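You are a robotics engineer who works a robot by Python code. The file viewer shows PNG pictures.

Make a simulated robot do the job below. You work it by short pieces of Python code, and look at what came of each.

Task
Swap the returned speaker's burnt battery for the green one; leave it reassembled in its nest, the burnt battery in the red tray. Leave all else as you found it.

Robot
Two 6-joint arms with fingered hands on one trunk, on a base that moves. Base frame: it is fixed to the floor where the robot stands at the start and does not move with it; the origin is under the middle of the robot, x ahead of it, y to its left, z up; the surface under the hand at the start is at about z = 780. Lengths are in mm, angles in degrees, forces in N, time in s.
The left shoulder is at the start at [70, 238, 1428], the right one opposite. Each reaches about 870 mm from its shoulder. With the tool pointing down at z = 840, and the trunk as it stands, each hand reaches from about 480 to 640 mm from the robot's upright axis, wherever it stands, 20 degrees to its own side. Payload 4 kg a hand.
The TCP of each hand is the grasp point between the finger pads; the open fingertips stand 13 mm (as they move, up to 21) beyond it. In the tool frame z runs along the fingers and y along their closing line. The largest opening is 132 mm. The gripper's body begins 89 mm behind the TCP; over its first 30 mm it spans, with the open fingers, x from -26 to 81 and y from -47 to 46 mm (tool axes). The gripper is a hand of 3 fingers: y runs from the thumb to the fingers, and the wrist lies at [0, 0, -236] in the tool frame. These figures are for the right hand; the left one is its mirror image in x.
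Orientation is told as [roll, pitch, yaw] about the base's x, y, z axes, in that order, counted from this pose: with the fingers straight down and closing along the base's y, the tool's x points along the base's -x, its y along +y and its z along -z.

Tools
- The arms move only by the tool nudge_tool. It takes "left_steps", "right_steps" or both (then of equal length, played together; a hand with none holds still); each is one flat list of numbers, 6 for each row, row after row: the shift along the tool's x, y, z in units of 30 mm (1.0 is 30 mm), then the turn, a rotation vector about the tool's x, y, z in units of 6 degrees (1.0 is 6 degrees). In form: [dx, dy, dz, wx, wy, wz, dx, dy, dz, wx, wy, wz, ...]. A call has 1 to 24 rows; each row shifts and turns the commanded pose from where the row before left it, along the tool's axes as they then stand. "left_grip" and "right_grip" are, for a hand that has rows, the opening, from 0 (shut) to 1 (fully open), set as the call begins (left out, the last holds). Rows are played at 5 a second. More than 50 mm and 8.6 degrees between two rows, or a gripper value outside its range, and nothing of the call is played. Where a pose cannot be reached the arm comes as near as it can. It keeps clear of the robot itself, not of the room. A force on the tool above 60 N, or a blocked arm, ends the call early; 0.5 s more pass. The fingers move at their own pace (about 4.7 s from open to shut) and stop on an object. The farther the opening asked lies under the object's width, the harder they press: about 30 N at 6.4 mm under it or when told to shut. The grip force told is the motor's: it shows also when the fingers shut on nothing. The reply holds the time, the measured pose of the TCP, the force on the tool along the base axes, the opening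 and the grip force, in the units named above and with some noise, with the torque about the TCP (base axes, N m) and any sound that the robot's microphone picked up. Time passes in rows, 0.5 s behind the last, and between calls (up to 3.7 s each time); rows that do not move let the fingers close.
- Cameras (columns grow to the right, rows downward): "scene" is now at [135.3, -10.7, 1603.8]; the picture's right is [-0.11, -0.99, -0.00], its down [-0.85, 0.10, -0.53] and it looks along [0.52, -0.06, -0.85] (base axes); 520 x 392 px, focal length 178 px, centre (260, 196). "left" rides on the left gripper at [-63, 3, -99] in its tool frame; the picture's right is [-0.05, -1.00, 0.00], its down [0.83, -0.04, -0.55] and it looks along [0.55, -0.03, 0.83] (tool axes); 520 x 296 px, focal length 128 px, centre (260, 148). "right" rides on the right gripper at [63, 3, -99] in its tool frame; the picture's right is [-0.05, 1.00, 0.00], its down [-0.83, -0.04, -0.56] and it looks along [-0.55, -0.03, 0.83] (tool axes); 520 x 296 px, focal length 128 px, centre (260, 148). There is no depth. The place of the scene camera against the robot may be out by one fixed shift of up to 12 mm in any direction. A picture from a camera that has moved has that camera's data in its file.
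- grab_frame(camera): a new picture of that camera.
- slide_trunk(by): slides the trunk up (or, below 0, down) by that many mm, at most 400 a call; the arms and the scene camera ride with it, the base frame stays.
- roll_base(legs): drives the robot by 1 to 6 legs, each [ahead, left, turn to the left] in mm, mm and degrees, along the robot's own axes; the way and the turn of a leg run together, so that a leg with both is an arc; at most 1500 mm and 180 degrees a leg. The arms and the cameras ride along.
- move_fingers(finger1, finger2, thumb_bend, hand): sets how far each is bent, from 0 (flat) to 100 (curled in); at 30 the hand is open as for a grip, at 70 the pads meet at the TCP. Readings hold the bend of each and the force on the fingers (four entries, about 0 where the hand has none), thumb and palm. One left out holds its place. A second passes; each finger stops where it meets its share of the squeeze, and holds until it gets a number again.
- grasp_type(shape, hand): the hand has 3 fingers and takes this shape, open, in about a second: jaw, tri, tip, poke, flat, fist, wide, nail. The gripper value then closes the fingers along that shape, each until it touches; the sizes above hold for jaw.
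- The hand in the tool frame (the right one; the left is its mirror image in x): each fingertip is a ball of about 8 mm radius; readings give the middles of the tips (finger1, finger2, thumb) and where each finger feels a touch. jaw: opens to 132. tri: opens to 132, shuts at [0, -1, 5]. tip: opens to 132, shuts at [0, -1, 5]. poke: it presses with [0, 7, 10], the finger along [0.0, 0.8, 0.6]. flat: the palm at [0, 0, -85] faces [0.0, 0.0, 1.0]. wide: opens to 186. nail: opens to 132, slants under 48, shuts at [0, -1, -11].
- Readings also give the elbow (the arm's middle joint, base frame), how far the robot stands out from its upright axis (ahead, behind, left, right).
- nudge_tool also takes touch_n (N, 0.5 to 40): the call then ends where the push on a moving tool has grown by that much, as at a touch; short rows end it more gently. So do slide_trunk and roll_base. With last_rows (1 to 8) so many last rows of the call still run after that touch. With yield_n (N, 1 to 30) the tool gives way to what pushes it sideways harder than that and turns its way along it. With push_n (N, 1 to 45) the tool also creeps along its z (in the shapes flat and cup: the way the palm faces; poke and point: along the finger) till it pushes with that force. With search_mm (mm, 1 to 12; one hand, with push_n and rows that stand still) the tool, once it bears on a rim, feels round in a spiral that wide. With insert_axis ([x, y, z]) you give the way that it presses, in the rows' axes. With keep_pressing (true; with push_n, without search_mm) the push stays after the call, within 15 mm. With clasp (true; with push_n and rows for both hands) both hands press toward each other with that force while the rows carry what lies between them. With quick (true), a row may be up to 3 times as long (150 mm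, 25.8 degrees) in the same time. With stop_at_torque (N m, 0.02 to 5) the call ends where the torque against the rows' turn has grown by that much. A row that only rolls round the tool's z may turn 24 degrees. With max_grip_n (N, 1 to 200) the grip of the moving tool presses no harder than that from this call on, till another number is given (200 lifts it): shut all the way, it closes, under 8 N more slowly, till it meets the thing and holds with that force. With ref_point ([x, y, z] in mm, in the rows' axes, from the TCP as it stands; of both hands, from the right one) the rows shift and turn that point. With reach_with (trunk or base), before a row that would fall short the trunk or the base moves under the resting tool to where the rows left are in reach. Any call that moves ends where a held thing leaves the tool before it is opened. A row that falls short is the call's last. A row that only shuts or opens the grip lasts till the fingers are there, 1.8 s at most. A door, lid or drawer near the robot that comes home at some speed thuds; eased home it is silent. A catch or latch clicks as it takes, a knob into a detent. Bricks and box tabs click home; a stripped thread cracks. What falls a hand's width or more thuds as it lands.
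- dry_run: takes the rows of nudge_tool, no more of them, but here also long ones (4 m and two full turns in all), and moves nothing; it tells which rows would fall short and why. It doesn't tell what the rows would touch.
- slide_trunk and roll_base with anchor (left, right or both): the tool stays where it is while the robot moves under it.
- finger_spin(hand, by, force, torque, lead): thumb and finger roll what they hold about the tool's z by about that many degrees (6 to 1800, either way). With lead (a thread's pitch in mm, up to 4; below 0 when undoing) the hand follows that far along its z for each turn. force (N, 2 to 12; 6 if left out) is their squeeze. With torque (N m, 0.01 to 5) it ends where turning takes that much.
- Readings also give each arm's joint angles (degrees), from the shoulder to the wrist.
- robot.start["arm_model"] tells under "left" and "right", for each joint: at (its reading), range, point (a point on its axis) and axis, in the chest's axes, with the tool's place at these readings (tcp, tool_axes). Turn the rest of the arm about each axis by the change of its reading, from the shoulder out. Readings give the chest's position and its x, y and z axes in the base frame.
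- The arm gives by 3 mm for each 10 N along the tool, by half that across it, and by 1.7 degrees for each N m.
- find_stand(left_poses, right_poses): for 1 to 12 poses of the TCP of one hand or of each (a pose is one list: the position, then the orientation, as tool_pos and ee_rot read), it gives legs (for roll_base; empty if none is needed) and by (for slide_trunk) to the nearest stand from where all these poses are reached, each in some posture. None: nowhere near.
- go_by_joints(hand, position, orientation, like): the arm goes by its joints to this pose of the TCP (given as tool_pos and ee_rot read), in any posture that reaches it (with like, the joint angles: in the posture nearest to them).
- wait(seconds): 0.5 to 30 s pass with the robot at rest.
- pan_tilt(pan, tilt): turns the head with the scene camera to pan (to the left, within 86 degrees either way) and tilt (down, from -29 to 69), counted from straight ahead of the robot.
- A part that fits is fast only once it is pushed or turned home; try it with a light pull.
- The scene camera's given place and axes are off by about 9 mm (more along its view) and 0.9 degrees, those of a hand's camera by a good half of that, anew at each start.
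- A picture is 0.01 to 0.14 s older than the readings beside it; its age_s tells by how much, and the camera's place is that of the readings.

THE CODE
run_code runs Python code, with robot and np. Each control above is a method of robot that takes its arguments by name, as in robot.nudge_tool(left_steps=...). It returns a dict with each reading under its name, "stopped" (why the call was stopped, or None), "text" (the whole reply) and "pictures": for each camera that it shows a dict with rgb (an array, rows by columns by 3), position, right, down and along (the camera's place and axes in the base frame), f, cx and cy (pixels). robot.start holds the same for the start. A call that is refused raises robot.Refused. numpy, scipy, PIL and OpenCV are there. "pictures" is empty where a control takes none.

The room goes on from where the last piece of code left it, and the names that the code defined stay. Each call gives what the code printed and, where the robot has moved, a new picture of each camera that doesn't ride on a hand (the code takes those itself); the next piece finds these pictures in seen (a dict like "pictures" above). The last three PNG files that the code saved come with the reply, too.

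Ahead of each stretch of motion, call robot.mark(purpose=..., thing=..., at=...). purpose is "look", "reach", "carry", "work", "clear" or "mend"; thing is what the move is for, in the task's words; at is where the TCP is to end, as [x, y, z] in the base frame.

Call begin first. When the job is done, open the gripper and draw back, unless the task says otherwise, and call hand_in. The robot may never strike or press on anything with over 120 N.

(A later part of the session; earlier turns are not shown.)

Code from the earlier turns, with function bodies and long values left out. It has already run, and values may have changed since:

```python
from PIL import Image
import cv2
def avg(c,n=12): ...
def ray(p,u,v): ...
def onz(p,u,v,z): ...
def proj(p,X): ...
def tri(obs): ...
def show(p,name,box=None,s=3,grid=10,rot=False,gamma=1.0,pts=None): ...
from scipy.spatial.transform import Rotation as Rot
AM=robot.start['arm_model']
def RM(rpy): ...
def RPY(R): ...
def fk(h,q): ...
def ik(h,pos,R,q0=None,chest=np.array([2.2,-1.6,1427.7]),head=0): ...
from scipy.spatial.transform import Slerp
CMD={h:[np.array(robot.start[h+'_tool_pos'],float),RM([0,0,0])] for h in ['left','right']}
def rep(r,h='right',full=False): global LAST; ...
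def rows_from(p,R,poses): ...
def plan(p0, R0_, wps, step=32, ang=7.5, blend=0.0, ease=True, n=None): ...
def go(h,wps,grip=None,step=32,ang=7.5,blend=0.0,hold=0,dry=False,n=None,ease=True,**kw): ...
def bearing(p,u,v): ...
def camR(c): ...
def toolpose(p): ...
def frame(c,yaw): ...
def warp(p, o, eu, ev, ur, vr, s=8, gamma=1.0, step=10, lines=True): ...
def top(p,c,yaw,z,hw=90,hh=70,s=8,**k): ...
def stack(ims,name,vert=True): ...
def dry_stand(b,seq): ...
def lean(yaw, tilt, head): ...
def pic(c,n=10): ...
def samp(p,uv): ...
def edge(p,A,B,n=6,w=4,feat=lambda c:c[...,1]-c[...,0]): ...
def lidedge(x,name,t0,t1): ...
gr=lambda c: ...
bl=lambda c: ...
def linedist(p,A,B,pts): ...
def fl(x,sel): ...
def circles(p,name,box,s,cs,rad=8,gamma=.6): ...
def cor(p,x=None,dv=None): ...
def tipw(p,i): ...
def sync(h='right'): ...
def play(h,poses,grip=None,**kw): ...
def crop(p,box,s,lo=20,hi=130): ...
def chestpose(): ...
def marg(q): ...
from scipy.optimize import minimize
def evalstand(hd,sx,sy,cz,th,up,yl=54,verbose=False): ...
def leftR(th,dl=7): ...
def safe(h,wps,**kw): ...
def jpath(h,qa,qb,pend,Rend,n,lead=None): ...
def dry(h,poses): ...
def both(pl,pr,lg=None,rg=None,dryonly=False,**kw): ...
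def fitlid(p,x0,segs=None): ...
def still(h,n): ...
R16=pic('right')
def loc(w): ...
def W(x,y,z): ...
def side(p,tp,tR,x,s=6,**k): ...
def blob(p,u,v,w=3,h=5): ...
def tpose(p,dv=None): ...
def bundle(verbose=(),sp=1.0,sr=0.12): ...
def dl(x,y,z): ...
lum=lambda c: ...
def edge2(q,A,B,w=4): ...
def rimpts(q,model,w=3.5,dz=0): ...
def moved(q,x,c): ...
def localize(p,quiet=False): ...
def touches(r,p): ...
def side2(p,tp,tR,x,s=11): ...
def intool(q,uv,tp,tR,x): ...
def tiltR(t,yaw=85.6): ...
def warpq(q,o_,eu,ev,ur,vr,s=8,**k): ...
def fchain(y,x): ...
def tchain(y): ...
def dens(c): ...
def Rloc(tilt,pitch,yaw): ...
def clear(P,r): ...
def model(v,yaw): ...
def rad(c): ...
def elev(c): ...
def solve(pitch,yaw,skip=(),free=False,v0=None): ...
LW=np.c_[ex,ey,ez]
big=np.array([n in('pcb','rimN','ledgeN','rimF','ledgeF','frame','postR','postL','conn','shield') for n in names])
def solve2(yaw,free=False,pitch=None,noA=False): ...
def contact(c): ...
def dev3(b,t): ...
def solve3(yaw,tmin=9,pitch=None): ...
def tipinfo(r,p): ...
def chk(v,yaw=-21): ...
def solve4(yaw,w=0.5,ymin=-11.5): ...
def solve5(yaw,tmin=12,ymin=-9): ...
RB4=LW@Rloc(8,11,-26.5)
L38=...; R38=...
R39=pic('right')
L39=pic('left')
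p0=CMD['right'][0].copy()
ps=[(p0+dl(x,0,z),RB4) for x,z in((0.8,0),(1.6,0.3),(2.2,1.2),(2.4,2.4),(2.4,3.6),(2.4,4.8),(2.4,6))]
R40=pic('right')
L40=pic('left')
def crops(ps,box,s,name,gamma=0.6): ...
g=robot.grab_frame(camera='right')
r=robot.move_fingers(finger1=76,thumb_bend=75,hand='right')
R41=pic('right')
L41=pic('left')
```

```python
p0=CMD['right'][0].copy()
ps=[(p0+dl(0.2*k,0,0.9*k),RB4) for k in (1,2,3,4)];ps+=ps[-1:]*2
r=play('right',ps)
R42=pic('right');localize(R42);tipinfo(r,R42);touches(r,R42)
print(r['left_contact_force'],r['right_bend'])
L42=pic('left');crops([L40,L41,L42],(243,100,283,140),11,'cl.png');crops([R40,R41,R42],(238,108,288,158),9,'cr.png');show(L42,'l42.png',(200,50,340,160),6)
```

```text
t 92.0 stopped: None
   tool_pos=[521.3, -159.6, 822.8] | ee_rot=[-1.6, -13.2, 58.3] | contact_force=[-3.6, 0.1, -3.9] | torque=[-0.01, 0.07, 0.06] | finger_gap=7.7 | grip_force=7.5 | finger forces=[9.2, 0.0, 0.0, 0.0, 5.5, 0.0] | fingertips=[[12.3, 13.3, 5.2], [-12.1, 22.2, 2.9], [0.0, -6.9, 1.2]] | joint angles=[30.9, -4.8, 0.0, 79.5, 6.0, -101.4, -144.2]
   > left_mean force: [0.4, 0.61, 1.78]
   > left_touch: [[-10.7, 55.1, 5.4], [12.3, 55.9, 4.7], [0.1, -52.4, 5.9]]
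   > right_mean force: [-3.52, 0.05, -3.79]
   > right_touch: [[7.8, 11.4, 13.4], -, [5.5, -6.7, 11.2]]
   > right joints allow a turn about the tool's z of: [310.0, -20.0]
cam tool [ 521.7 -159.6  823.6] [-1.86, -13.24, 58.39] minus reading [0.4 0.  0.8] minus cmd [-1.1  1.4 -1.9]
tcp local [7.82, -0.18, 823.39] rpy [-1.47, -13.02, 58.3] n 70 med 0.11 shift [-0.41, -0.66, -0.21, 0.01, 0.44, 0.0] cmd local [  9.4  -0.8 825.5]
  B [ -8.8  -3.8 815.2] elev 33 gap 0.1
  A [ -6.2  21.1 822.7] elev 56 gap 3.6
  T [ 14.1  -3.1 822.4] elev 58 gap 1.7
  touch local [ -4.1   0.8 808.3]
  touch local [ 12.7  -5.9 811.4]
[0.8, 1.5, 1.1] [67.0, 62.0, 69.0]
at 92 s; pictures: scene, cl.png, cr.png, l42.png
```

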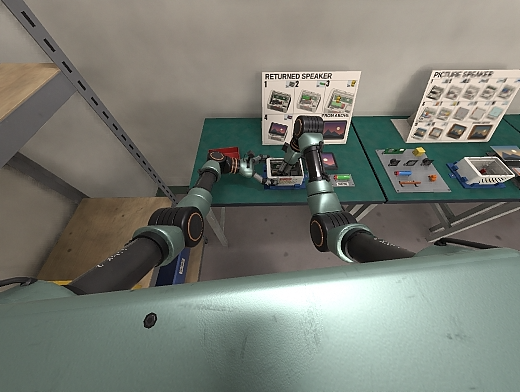

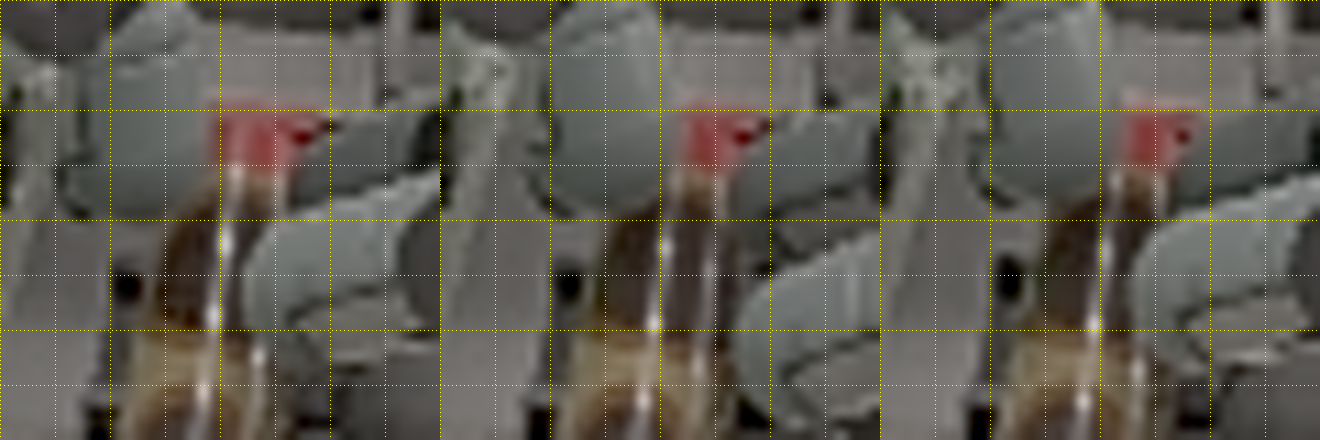

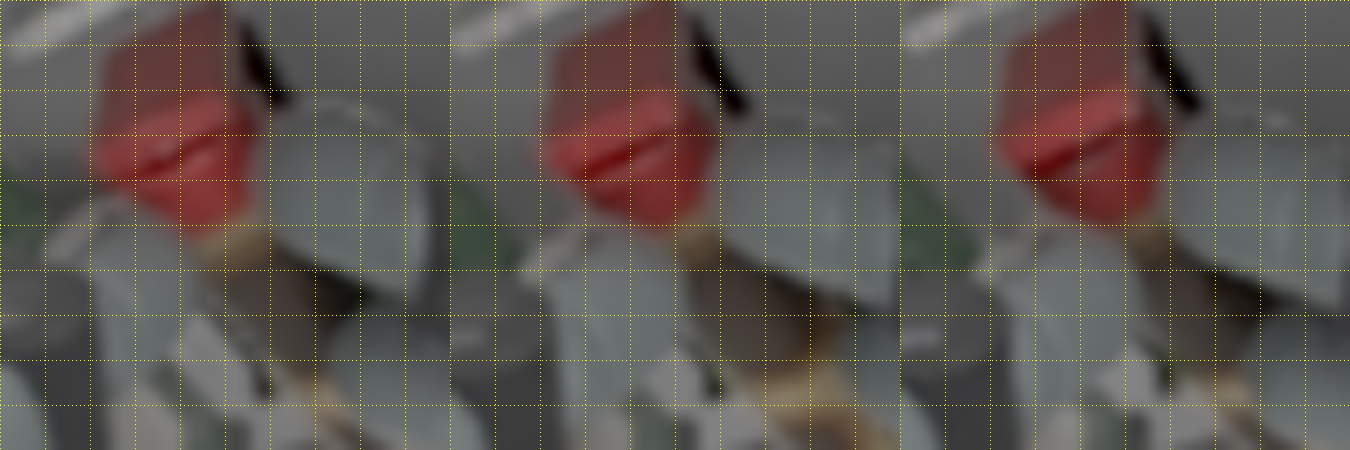

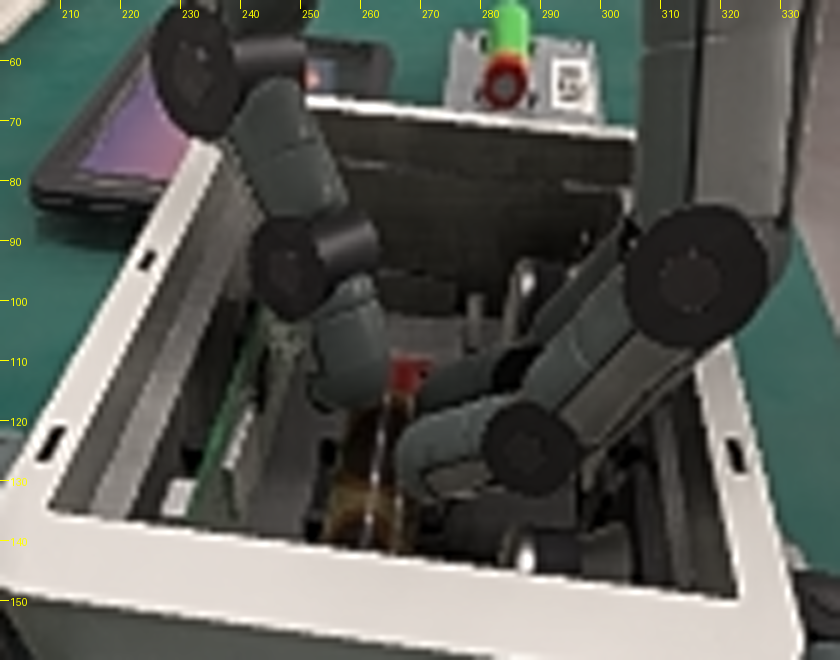

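```python
r=robot.move_fingers(finger1=82,thumb_bend=79,hand='right');rep(r)
R43=pic('right');localize(R43);tipinfo(r,R43);touches(r,R43)
print(r['left_contact_force'],r['right_bend'])
L43=pic('left');crops([L41,L42,L43],(243,100,283,140),11,'cl.png');crops([R41,R42,R43],(238,108,288,158),9,'cr.png');show(L43,'l43.png',(200,50,340,160),6)
```

```text
t 92.9 stopped: None
   tool_pos=[523.0, -161.8, 825.4] | ee_rot=[-2.0, -13.3, 58.3] | contact_force=[-2.2, -2.6, -4.1] | torque=[0.0, 0.02, 0.08] | finger_gap=7.8 | grip_force=12.2 | finger forces=[13.2, 0.0, 0.0, 0.1, 10.4, 0.1] | fingertips=[[12.2, 15.1, 5.7], [-11.6, 26.8, 4.8], [0.3, -4.3, 1.4]] | joint angles=[31.0, -4.8, 0.0, 79.5, 5.9, -101.3, -144.3]
   > left_mean force: [-0.1, 0.97, 2.19]
   > left_touch: [[-11.6, 55.1, 5.0], [12.5, 56.0, 4.4], [-0.1, -53.2, 4.9]]
   > right_mean force: [-2.04, -1.27, -3.96]
   > right_touch: [[6.9, 13.4, 12.9], -, [4.4, -4.6, 11.4]]
cam tool [ 523.4 -159.3  825.5] [-2.04, -13.32, 58.49] minus reading [0.4 2.5 0.1] minus cmd [0.6 1.6 0. ]
tcp local [9.27, -1.2, 824.53] rpy [-1.67, -13.23, 58.49] n 71 med 0.14 shift [-0.75, -2.03, -1.0, 0.11, 0.35, 0.08] cmd local [  9.4  -0.8 825.5]
  B [ -8.8  -3.8 815.8] elev 34 gap 0.4
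  A [ -8.8  22.  821.8] elev 48 gap 4.5
  T [ 13.1  -3.2 823.2] elev 62 gap 1.9
  touch local [ -4.    1.4 810. ]
  touch local [ 12.9  -4.9 812.6]
[-0.4, 1.9, 2.0] [66.0, 59.0, 71.0]
at 93 s; pictures: scene, cl.png, cr.png, l43.png
```

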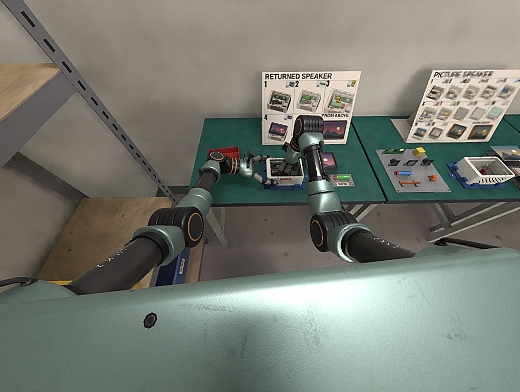

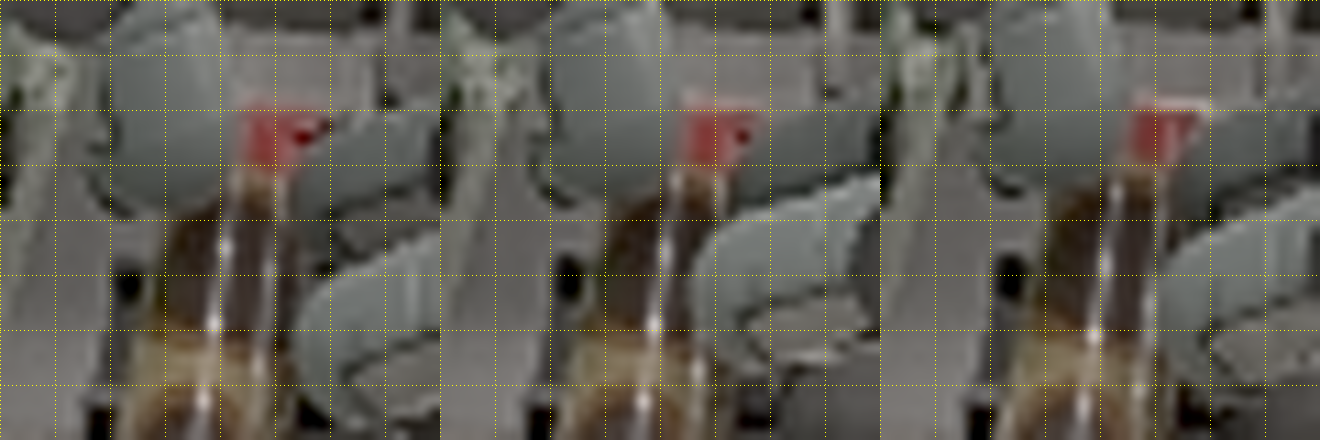

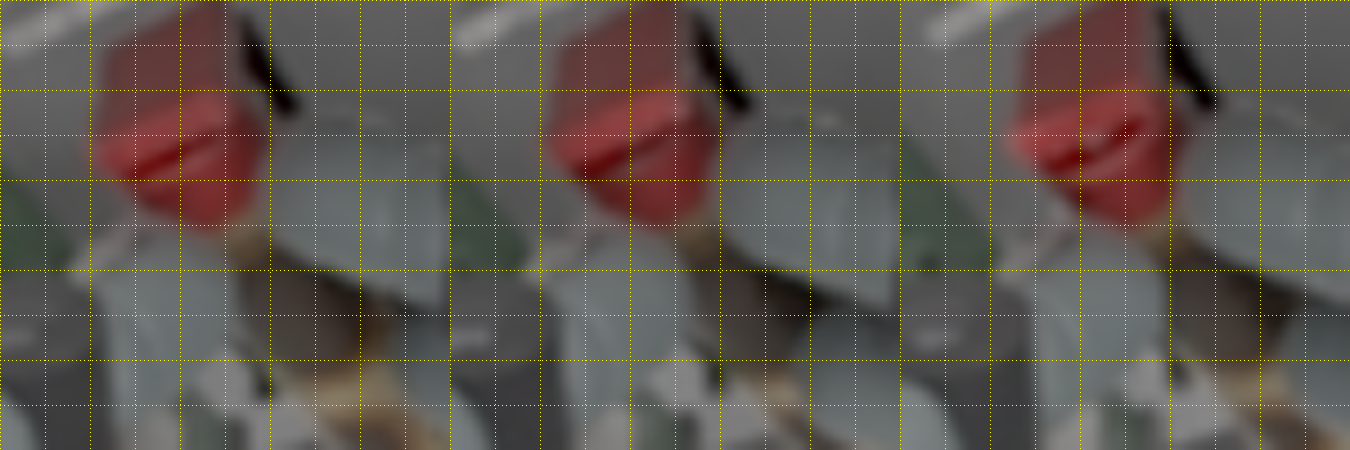

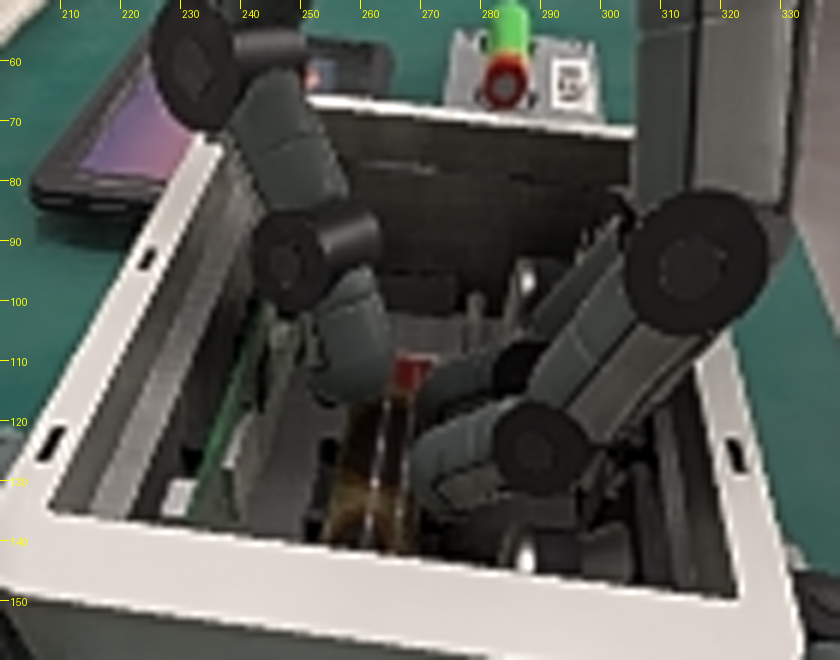

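```python
p0=CMD['right'][0].copy()
ps=[(p0+dl(0.4*k,0,1.3*k),RB4) for k in (1,2,3)];ps+=ps[-1:]*2
r=play('right',ps)
R44=pic('right');localize(R44);tipinfo(r,R44);touches(r,R44)
print(r['left_contact_force'],r['right_bend'])
L44=pic('left');crops([L42,L43,L44],(243,100,283,140),11,'cl.png');crops([R42,R43,R44],(238,108,288,158),9,'cr.png');show(L44,'l44.png',(200,50,340,160),6)
```

```text
t 94.6 stopped: stopped in row 5 (right hand): the held thing left the tool; the commanded pose is now the measured one
   tool_pos=[525.7, -157.8, 832.0] | ee_rot=[-2.0, -13.5, 58.3] | contact_force=[-1.0, 1.0, 1.6] | torque=[0.01, 0.03, -0.06] | finger_gap=0.0 | grip_force=0.1 | finger forces=[0.0, 0.0, 0.0, 0.0, 0.1, 0.0] | fingertips=[[12.2, 4.8, 1.4], [-11.6, 26.8, 4.8], [-0.1, 4.7, -5.1]] | joint angles=[31.5, -4.9, 0.0, 79.8, 5.9, -102.0, -144.0]
   > left_mean force: [2.1, -0.56, 0.63]
   > left_touch: [[-10.9, 54.5, 5.2], [12.5, 56.0, 5.2], [0.2, -53.2, 4.6]]
   > right_mean force: [-5.21, 0.87, 3.08]
   > right joints allow a turn about the tool's z of: [310.0, -20.0]
   > stopped in row 5 (right hand): the held thing left the tool; the commanded pose is now the measured one
sync [ 525.3 -158.4  832.4] [-2.16, -13.55, 58.34]
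cam tool [ 525.3 -158.4  832.4] [-2.16, -13.55, 58.34] minus reading [-0.4 -0.6  0.4] minus cmd [ 0. -0.  0.]
tcp local [11.01, 0.64, 831.79] rpy [-1.78, -13.22, 58.41] n 76 med 0.07 shift [-0.8, -1.28, -0.61, -0.08, 0.48, 0.16] cmd local [ 11.7   2.  832.4]
  B [  1.6  -7.5 827.5] elev 82 gap 5.4
  A [ -7.1  23.9 829. ] elev 63 gap 9.4
  T [  6.2   1.9 836.6] elev 87 gap 13.2
[-1.1, 0.6, 1.8] [72.0, 59.0, 77.0]
at 95 s; pictures: scene, cl.png, cr.png, l44.png
```

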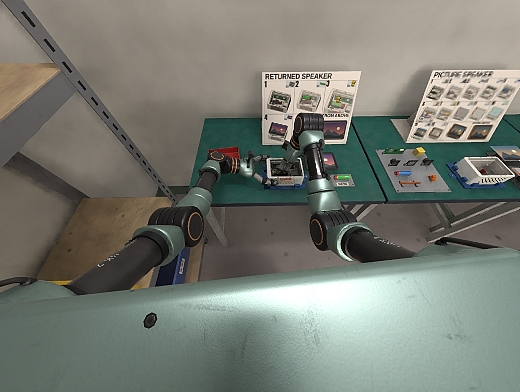

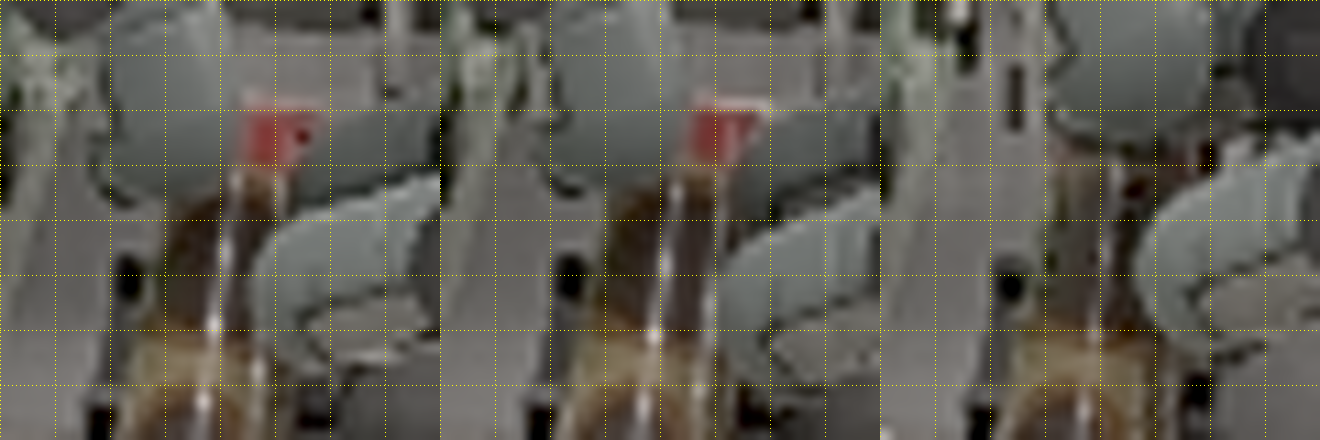

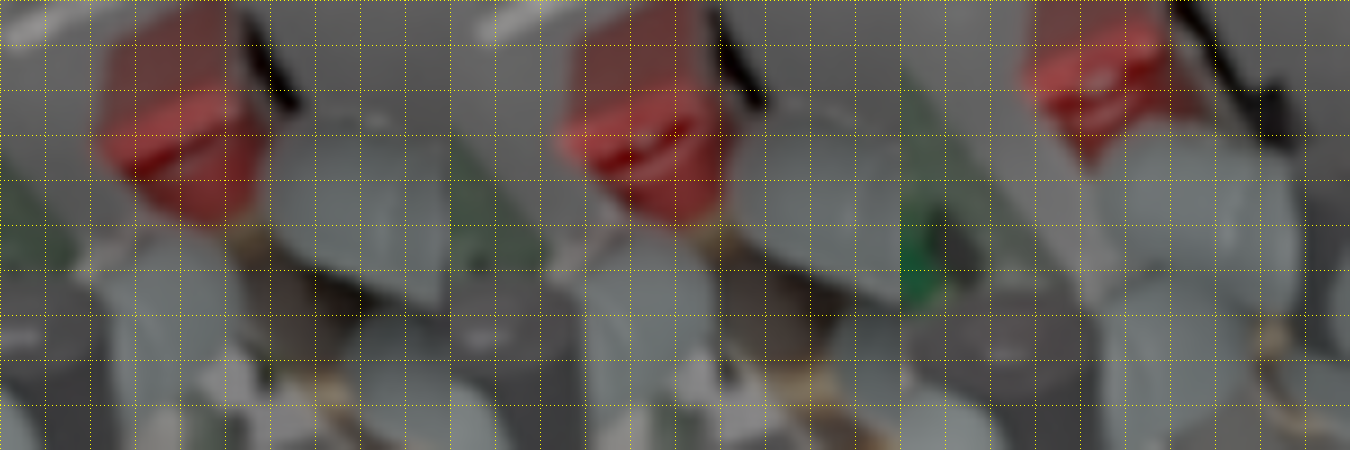

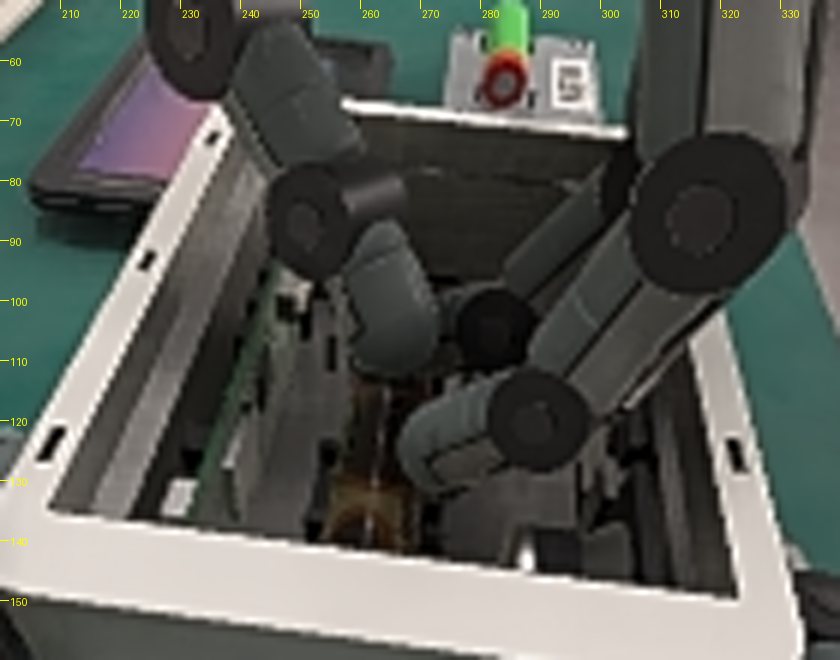

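```python
def solve6(yaw,use,tmin=10,ymin=-9):
    def parts(v):
        B,A_,T_=model(v,yaw);return (B,A_,T_) if use=='B' else (A_,B,T_)
    def cons(v):
        F,O_,T_=parts(v);return np.r_[clear(dens(F),7.0+3.2*big),clear(dens(T_),8.0+1.7*big),-1.8-F[0][1],-1.8-T_[0][1],T_[0][1]-ymin,F[0][1]-ymin,v[5]-8,v[6]-8,v[7]-tmin,clear(dens(O_),7.3+2.9*big),(rad(O_[0])-17 if O_[0][1]>-25 else 1),30-abs(v[4])]
    def eq(v):
        F,O_,T_=parts(v);return np.r_[rad(F[0])-15.0,rad(T_[0])-16.3]
    def obj(v):
        F,O_,T_=parts(v);return .5*dev3(F[0],T_[0])+.25*(elev(F[0])+elev(T_[0]))
    best=None
    for y0,t0,p0_,a0 in [(-4,15,15,12),(-4,20,-10,12),(-4,12,0,9)]:
        s=minimize(obj,[3,y0,822,t0,p0_,a0,a0,14],constraints=[dict(type='ineq',fun=cons),dict(type='eq',fun=eq)],method='SLSQP',options=dict(maxiter=150))
        if s.success and(best is None or s.fun<best.fun): best=s
    s=best or s;v=s.x;F,O_,T_=parts(v);print('yaw',yaw,use,s.success,np.round(v,1).tolist(),'F,O,T',np.round([F[0],O_[0],T_[0]],1).tolist(),'elev %.0f %.0f dev %.1f'%(elev(F[0]),elev(T_[0]),dev3(F[0],T_[0])));return v
for yaw in (-159,-154): solve6(yaw,'A')
for yaw in (-201,-206,-210): solve6(yaw,'B')
for yaw in (21,26): solve6(yaw,'A')
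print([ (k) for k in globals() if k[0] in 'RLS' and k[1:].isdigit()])
print(AM['right']['range'])
```

```text
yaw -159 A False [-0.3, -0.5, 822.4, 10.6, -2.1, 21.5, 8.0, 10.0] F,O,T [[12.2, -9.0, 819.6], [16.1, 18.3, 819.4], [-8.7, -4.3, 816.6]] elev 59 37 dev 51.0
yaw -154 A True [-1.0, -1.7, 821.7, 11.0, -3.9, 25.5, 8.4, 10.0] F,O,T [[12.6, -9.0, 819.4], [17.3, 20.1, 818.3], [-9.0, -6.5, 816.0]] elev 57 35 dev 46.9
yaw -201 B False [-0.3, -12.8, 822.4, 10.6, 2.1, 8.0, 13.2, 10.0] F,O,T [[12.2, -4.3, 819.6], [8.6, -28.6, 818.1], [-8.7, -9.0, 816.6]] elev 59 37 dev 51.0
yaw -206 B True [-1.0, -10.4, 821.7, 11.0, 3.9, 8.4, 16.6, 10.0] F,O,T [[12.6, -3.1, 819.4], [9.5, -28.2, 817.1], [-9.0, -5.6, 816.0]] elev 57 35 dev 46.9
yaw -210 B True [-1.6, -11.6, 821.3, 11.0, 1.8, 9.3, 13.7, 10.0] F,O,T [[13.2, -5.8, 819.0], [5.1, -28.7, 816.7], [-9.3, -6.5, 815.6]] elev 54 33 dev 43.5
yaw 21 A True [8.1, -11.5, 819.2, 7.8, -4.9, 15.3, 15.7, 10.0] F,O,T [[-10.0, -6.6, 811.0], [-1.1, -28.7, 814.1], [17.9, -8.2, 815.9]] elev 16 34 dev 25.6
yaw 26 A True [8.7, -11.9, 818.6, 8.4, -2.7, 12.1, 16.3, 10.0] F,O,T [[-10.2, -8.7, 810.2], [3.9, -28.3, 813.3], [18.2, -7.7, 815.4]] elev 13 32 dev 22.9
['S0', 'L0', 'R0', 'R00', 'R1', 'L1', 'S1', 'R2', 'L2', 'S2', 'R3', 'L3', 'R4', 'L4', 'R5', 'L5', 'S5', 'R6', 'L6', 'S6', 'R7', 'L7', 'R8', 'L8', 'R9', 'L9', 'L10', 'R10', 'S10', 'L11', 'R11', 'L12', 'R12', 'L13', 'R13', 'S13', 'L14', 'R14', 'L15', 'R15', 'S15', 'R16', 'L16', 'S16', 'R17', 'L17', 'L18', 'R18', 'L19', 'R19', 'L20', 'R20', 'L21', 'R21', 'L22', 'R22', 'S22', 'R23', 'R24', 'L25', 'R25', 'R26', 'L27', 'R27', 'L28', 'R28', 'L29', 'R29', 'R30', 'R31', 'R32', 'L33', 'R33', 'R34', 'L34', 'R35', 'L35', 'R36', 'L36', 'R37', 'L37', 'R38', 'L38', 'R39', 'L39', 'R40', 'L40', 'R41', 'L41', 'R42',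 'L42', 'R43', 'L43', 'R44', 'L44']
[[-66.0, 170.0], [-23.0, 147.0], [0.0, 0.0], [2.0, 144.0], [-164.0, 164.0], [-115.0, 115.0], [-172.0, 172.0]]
at 95 s; pictures: none, as the robot has not moved
```

```python
RP=LW@Rloc(5,0,-179.57);print(RPY(RP))
CMD['right']=[R44['tp2'].copy(),RM([-2.0,-13.5,58.3])]
def rollpath(p0,R0_,p1,R1_,zt,n,pre=2):
    sl=Slerp([0,1],Rot.from_matrix(np.array([R0_,R1_])))
    w=np.ones(n);w[0]=0.15;w[1]=0.5;w[-1]=0.5;s=np.cumsum(w)/w.sum();out=[]
    for k in range(n):
        p=p0+(p1-p0)*s[k];up=[.45,.85,1][min(k,2)];p[2]=p0[2]+(zt-p0[2])*up+(p1[2]-zt)*np.clip((s[k]-.6)/.4,0,1)
        out.append((p,sl(min(s[k],1)).as_matrix()))
    return out
ps=rollpath(*CMD['right'],W(25,-4,861),RP,866,21);dry('right',ps)
for n in ('R19','R20','R16'):
    p=globals()[n];print(n,loc(p['tp']),RPY(p['tR']))
show(R16,'a.png',None,2,20,gamma=.7,pts=[W(62,-16,801),W(62,8,801)]);show(L44,'b.png',(140,60,400,240),4,gamma=.7,pts=[W(62,-16,801),W(62,8,801)])
```

```text
[  5.   -0.  -94.3]
21 rows; max 15.4 mm 7.9 deg; every row is in reach
right fingertips at the last pose, as now bent (base frame): [[544.0, -154.0, 858.0], [563.0, -179.0, 857.0], [542.0, -166.0, 865.0]]
R19 [  5.2  18.1 833.9] [-0.2 -0.2 85.2]
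R20 [  4.5  18.2 832.9] [-0.1 -0.2 85.2]
R16 [  82.  -178.6  797.3] [  0.6   0.1 -94.6]
at 95 s; pictures: scene, a.png, b.png
```

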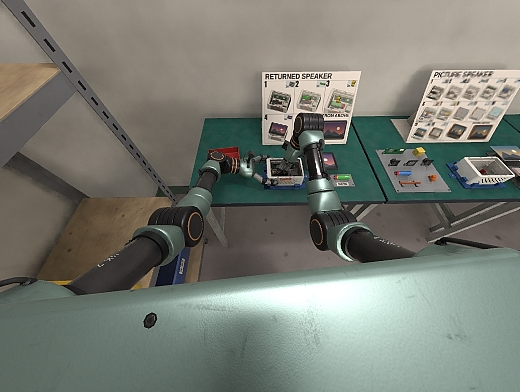

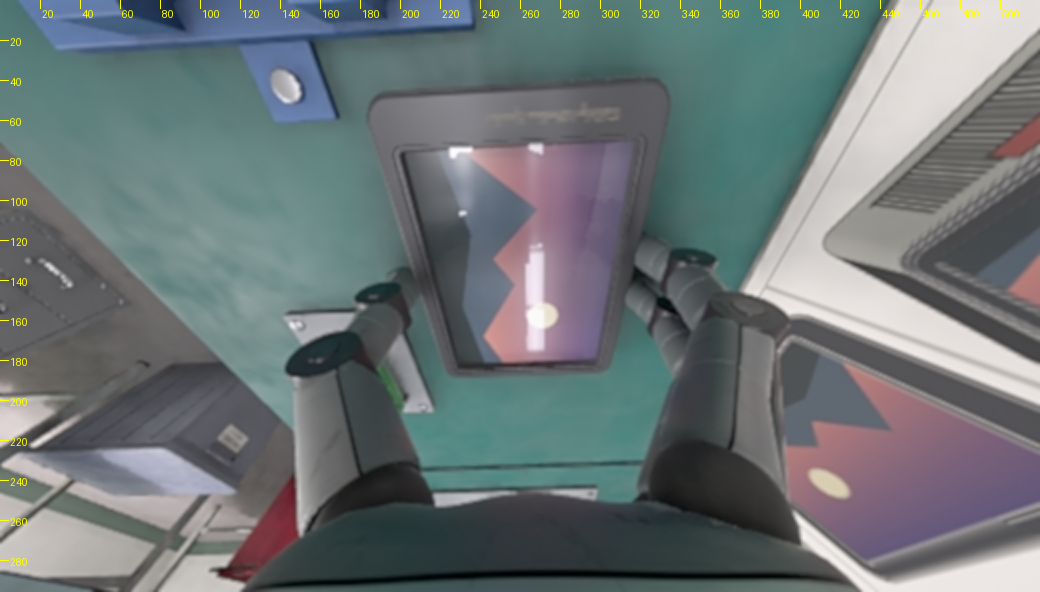

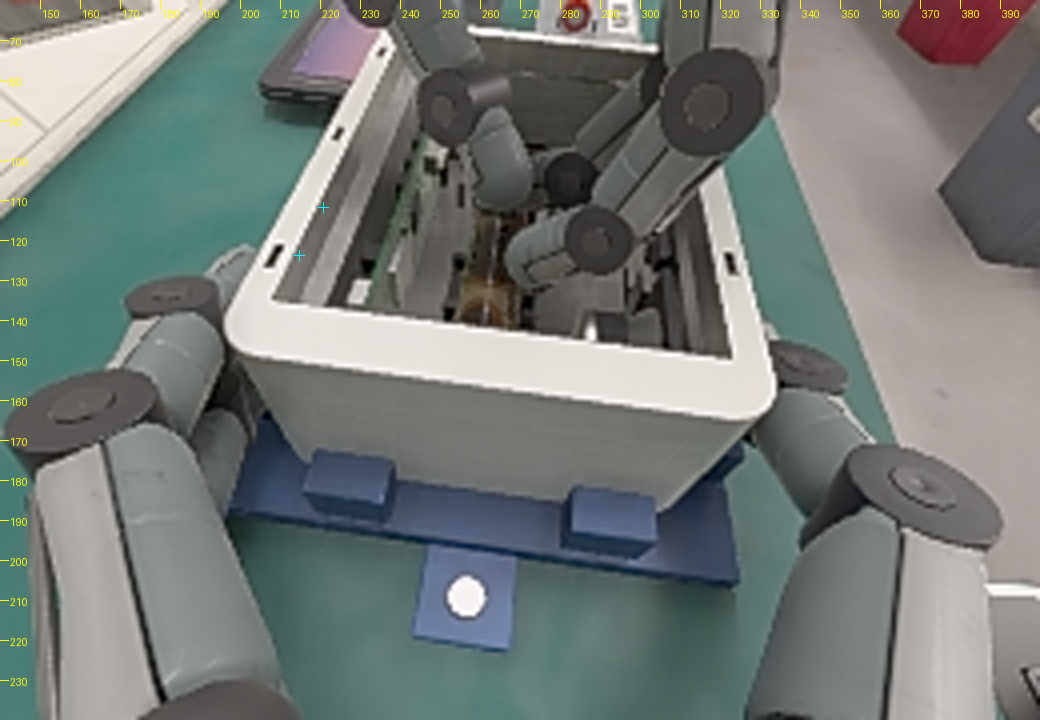

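```python
robot.mark(purpose='mend',thing='burnt battery',at=W(25,-4,814).tolist())
r=play('right',ps,grip=0.495,max_grip_n=30)
R45=pic('right');localize(R45);tipinfo(r,R45)
L45=pic('left');show(R45,'r45.png',(110,20,410,296),3);show(L45,'l45.png',(180,20,360,160),5)
```

```text
t 99.2 stopped: None
   tool_pos=[539.0, -166.5, 860.4] | ee_rot=[4.6, 0.2, -94.4] | contact_force=[-0.3, -0.1, -0.3] | torque=[-0.01, -0.03, 0.02] | finger_gap=64.8 | grip_force=0.1 | finger forces=[0.0, 0.0, 0.0, 0.0, 0.0, 0.0] | fingertips=[[11.6, 39.3, 5.3], [-12.3, 40.5, 5.5], [0.7, -41.4, 3.3]] | joint angles=[39.4, -9.3, 0.0, 72.5, -8.3, -107.3, 7.5]
   > left_touch: [[-10.4, 55.1, 5.4], [12.8, 56.4, 4.8], [-0.1, -53.2, 5.3]]
   > right joints allow a turn about the tool's z of: [160.0, -180.0]
cam tool [ 538.3 -165.3  861. ] [4.5, 0.1, -94.46] minus reading [-0.7  1.2  0.6] minus cmd [ 0.2  0.1 -0. ]
tcp local [24.06, -4.74, 860.81] rpy [4.64, 0.17, -94.19] n 84 med 0.19 shift [-1.19, -0.79, -0.16, 0.06, -0.15, 0.26] cmd local [ 25.  -4. 861.]
  B [ 63.6   7.2 858.7] elev 41 gap 63.2
  A [ 65.  -16.7 858.6] elev 41 gap 64.2
  T [-16.9  -4.4 854.2] elev 66 gap 35.3
at 99 s; pictures: scene, r45.png, l45.png
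```

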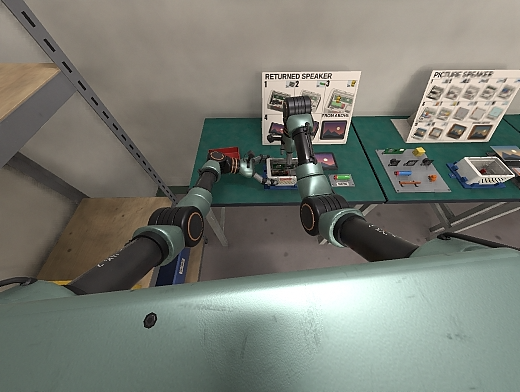

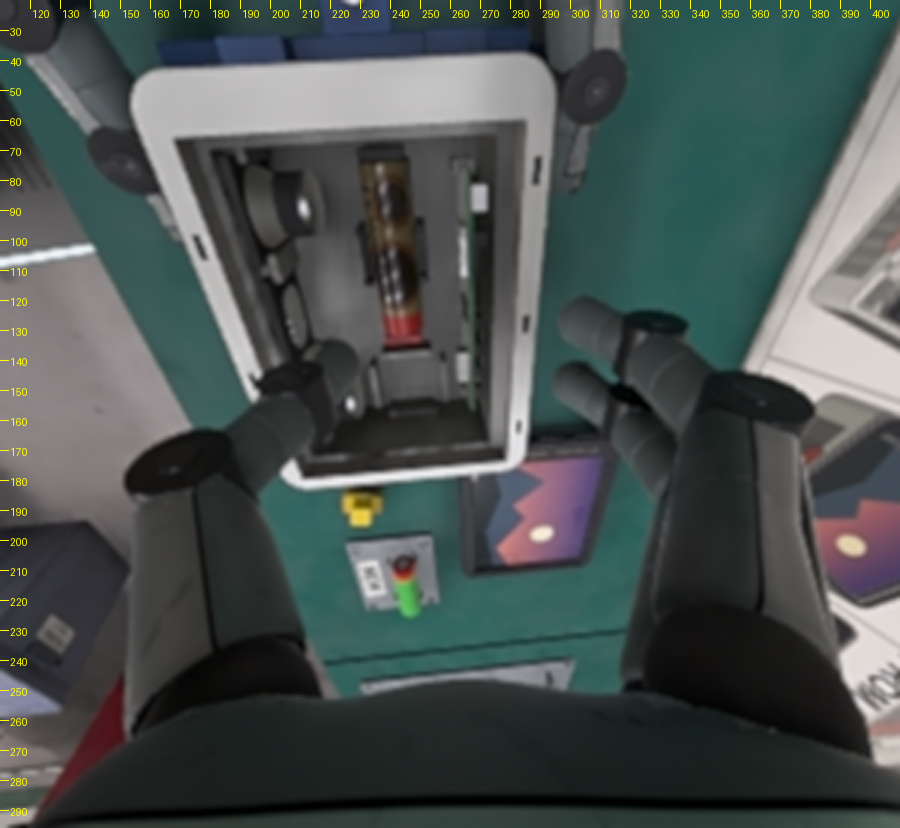

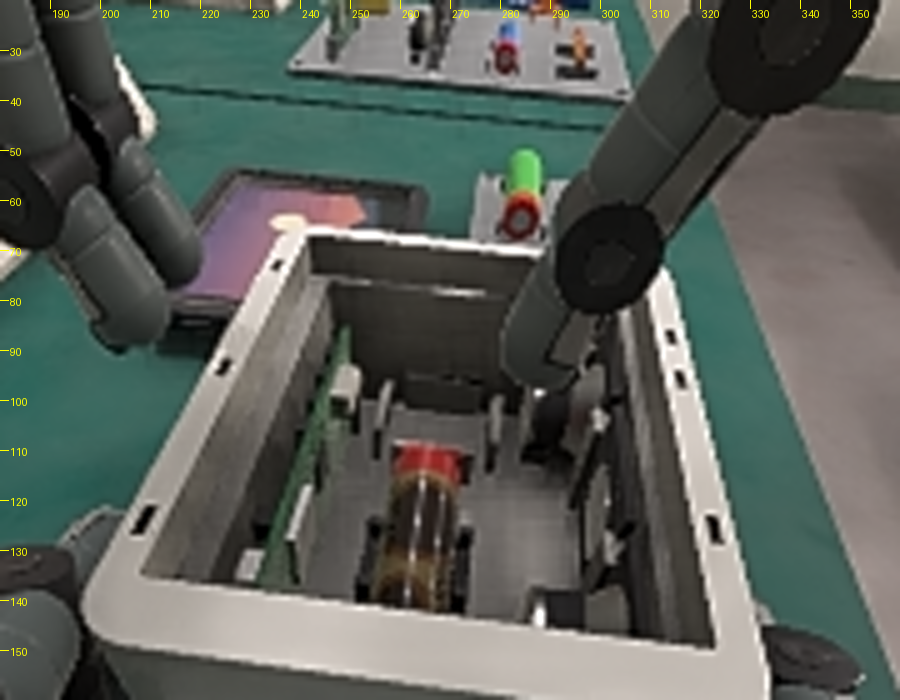

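```python
p0=CMD['right'][0].copy()
ps=[(p0+dl(x,0.3,-z),RP) for x,z in((1,8),(1.5,20),(1.5,32),(1.5,40),(1.5,44.5),(1.5,47.8))]
if dry('right',ps):
    robot.mark(purpose='reach',thing='burnt battery',at=ps[-1][0].tolist())
    r=play('right',ps,touch_n=3)
    R46=pic('right');localize(R46);tipinfo(r,R46);touches(r,R46)
    L46=pic('left');show(R46,'r46.png',(110,20,410,296),3);show(L46,'l46.png',(180,20,360,160),5)
```

```text
6 rows; max 12.0 mm 0.0 deg; every row is in reach
right fingertips at the last pose, as now bent (base frame): [[581.0, -156.0, 809.0], [579.0, -180.0, 810.0], [499.0, -162.0, 805.0]]
t 101.5 stopped: None
   tool_pos=[540.2, -164.7, 813.1] | ee_rot=[4.6, 0.2, -94.3] | contact_force=[0.3, 0.0, 0.3] | torque=[-0.01, -0.02, -0.01] | finger_gap=64.8 | grip_force=0.1 | finger forces=[0.0, 0.0, 0.0, 0.1, 0.1, 0.0] | fingertips=[[11.6, 39.3, 5.3], [-12.3, 40.5, 5.5], [0.7, -41.4, 3.3]] | joint angles=[37.6, -8.8, 0.0, 66.8, -7.8, -99.8, 8.0]
   > left_touch: [[-10.3, 54.8, 5.0], [12.3, 56.3, 5.1], [-0.3, -53.5, 4.7]]
   > right joints allow a turn about the tool's z of: [160.0, -180.0]
cam tool [ 539.7 -165.8  812.8] [4.38, 0.06, -94.29] minus reading [-0.5 -1.1 -0.3] minus cmd [ 0.1 -0.5 -0.4]
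tcp local [25.94, -3.63, 812.97] rpy [4.53, 0.1, -93.83] n 72 med 0.16 shift [-0.61, 0.61, 0.18, 0.03, -0.15, 0.46] cmd local [ 26.5  -3.7 813.2]
  B [ 65.4   8.6 810.8] elev 4 gap 45.6
  A [ 66.9 -15.3 810.7] elev 4 gap 47.2
  T [-15.1  -3.5 806.4] elev -1 gap 2.8
at 102 s; pictures: scene, r46.png, l46.png
```

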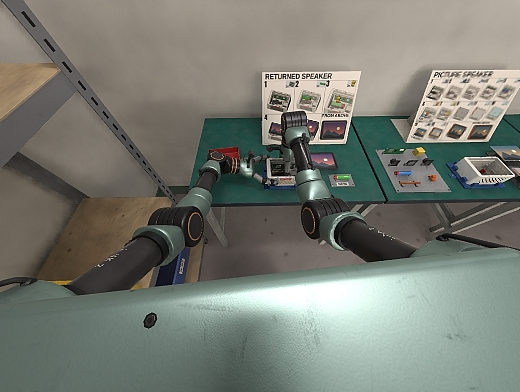

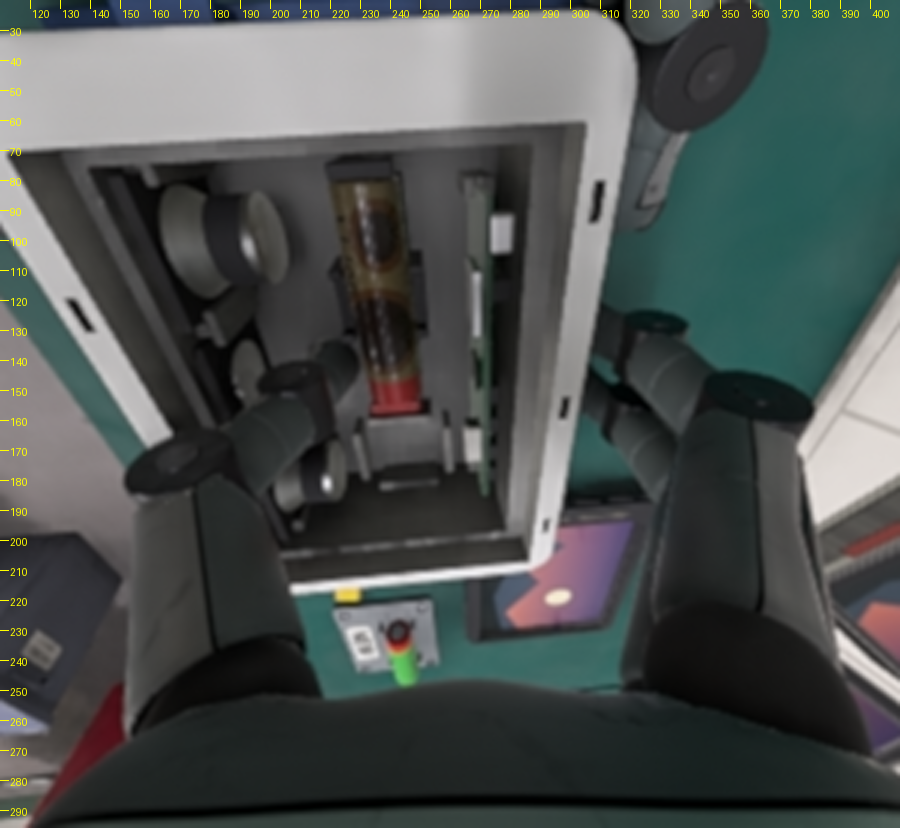

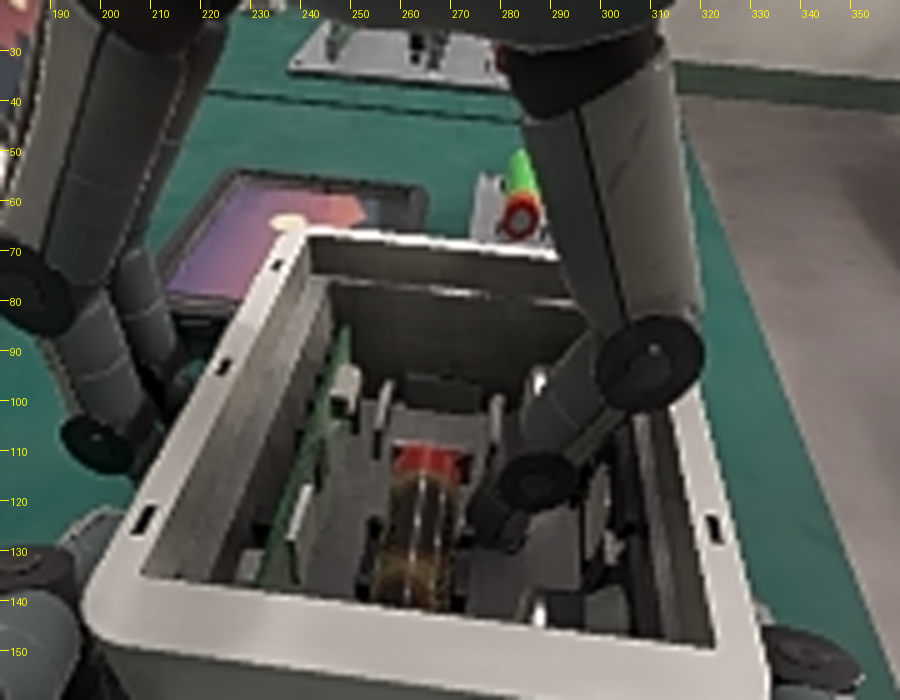

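```python
p0=CMD['right'][0].copy()
ps=[(p0+dl(-0.8,0,-0.6),RP)]*7
robot.mark(purpose='work',thing='burnt battery',at=(p0+dl(0,0,5)).tolist())
r=play('right',ps,grip=0.375,max_grip_n=30)
R47=pic('right');localize(R47);tipinfo(r,R47);touches(r,R47)
L47=pic('left');show(R47,'r47.png',(170,60,350,200),5);show(L47,'l47.png',(200,50,340,160),6)
```

```text
t 103.7 stopped: None
   tool_pos=[539.8, -165.8, 810.4] | ee_rot=[4.7, 0.1, -94.4] | contact_force=[0.2, 0.0, -0.1] | torque=[-0.03, 0.02, 0.0] | finger_gap=52.3 | grip_force=12.2 | finger forces=[6.4, 5.9, 0.0, 0.0, 14.0, 0.0] | fingertips=[[12.0, 34.6, 4.5], [-11.7, 34.2, 4.8], [0.5, -35.3, 4.0]] | joint angles=[37.4, -8.8, 0.0, 66.7, -7.8, -99.6, 7.9]
   > left_mean force: [-0.62, 0.31, 2.36]
   > left_touch: [[-11.0, 55.4, 5.5], [12.3, 55.9, 5.8], [0.0, -52.7, 6.4]]
   > right_mean force: [-0.8, -0.26, 0.08]
   > right_touch: [[13.0, 29.0, 4.8], [-10.5, 28.4, 4.8], [-0.1, -29.2, 4.1]]
   > right joints allow a turn about the tool's z of: [160.0, -180.0]
cam tool [ 540.4 -164.8  811.3] [4.44, -0.01, -94.32] minus reading [0.6 1.  0.9] minus cmd [ 1.6  0.4 -1.3]
tcp local [25.72, -3.8, 811.06] rpy [4.57, 0.07, -93.77] n 70 med 0.15 shift [-1.58, -0.5, -0.23, 0.08, -0.14, 0.56] cmd local [ 25.7  -3.7 812.6]
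  B [ 60.4   8.8 809.3] elev 3 gap 40.5
  A [ 60.4 -14.9 809. ] elev 2 gap 40.5
  T [ -9.2  -3.9 804.3] elev -11 gap -2.9
  touch local [ 54.8   9.7 808.6]
  touch local [ 54.6 -13.8 808.5]
  touch local [ -3.1  -4.4 804.6]
at 104 s; pictures: scene, r47.png, l47.png
```

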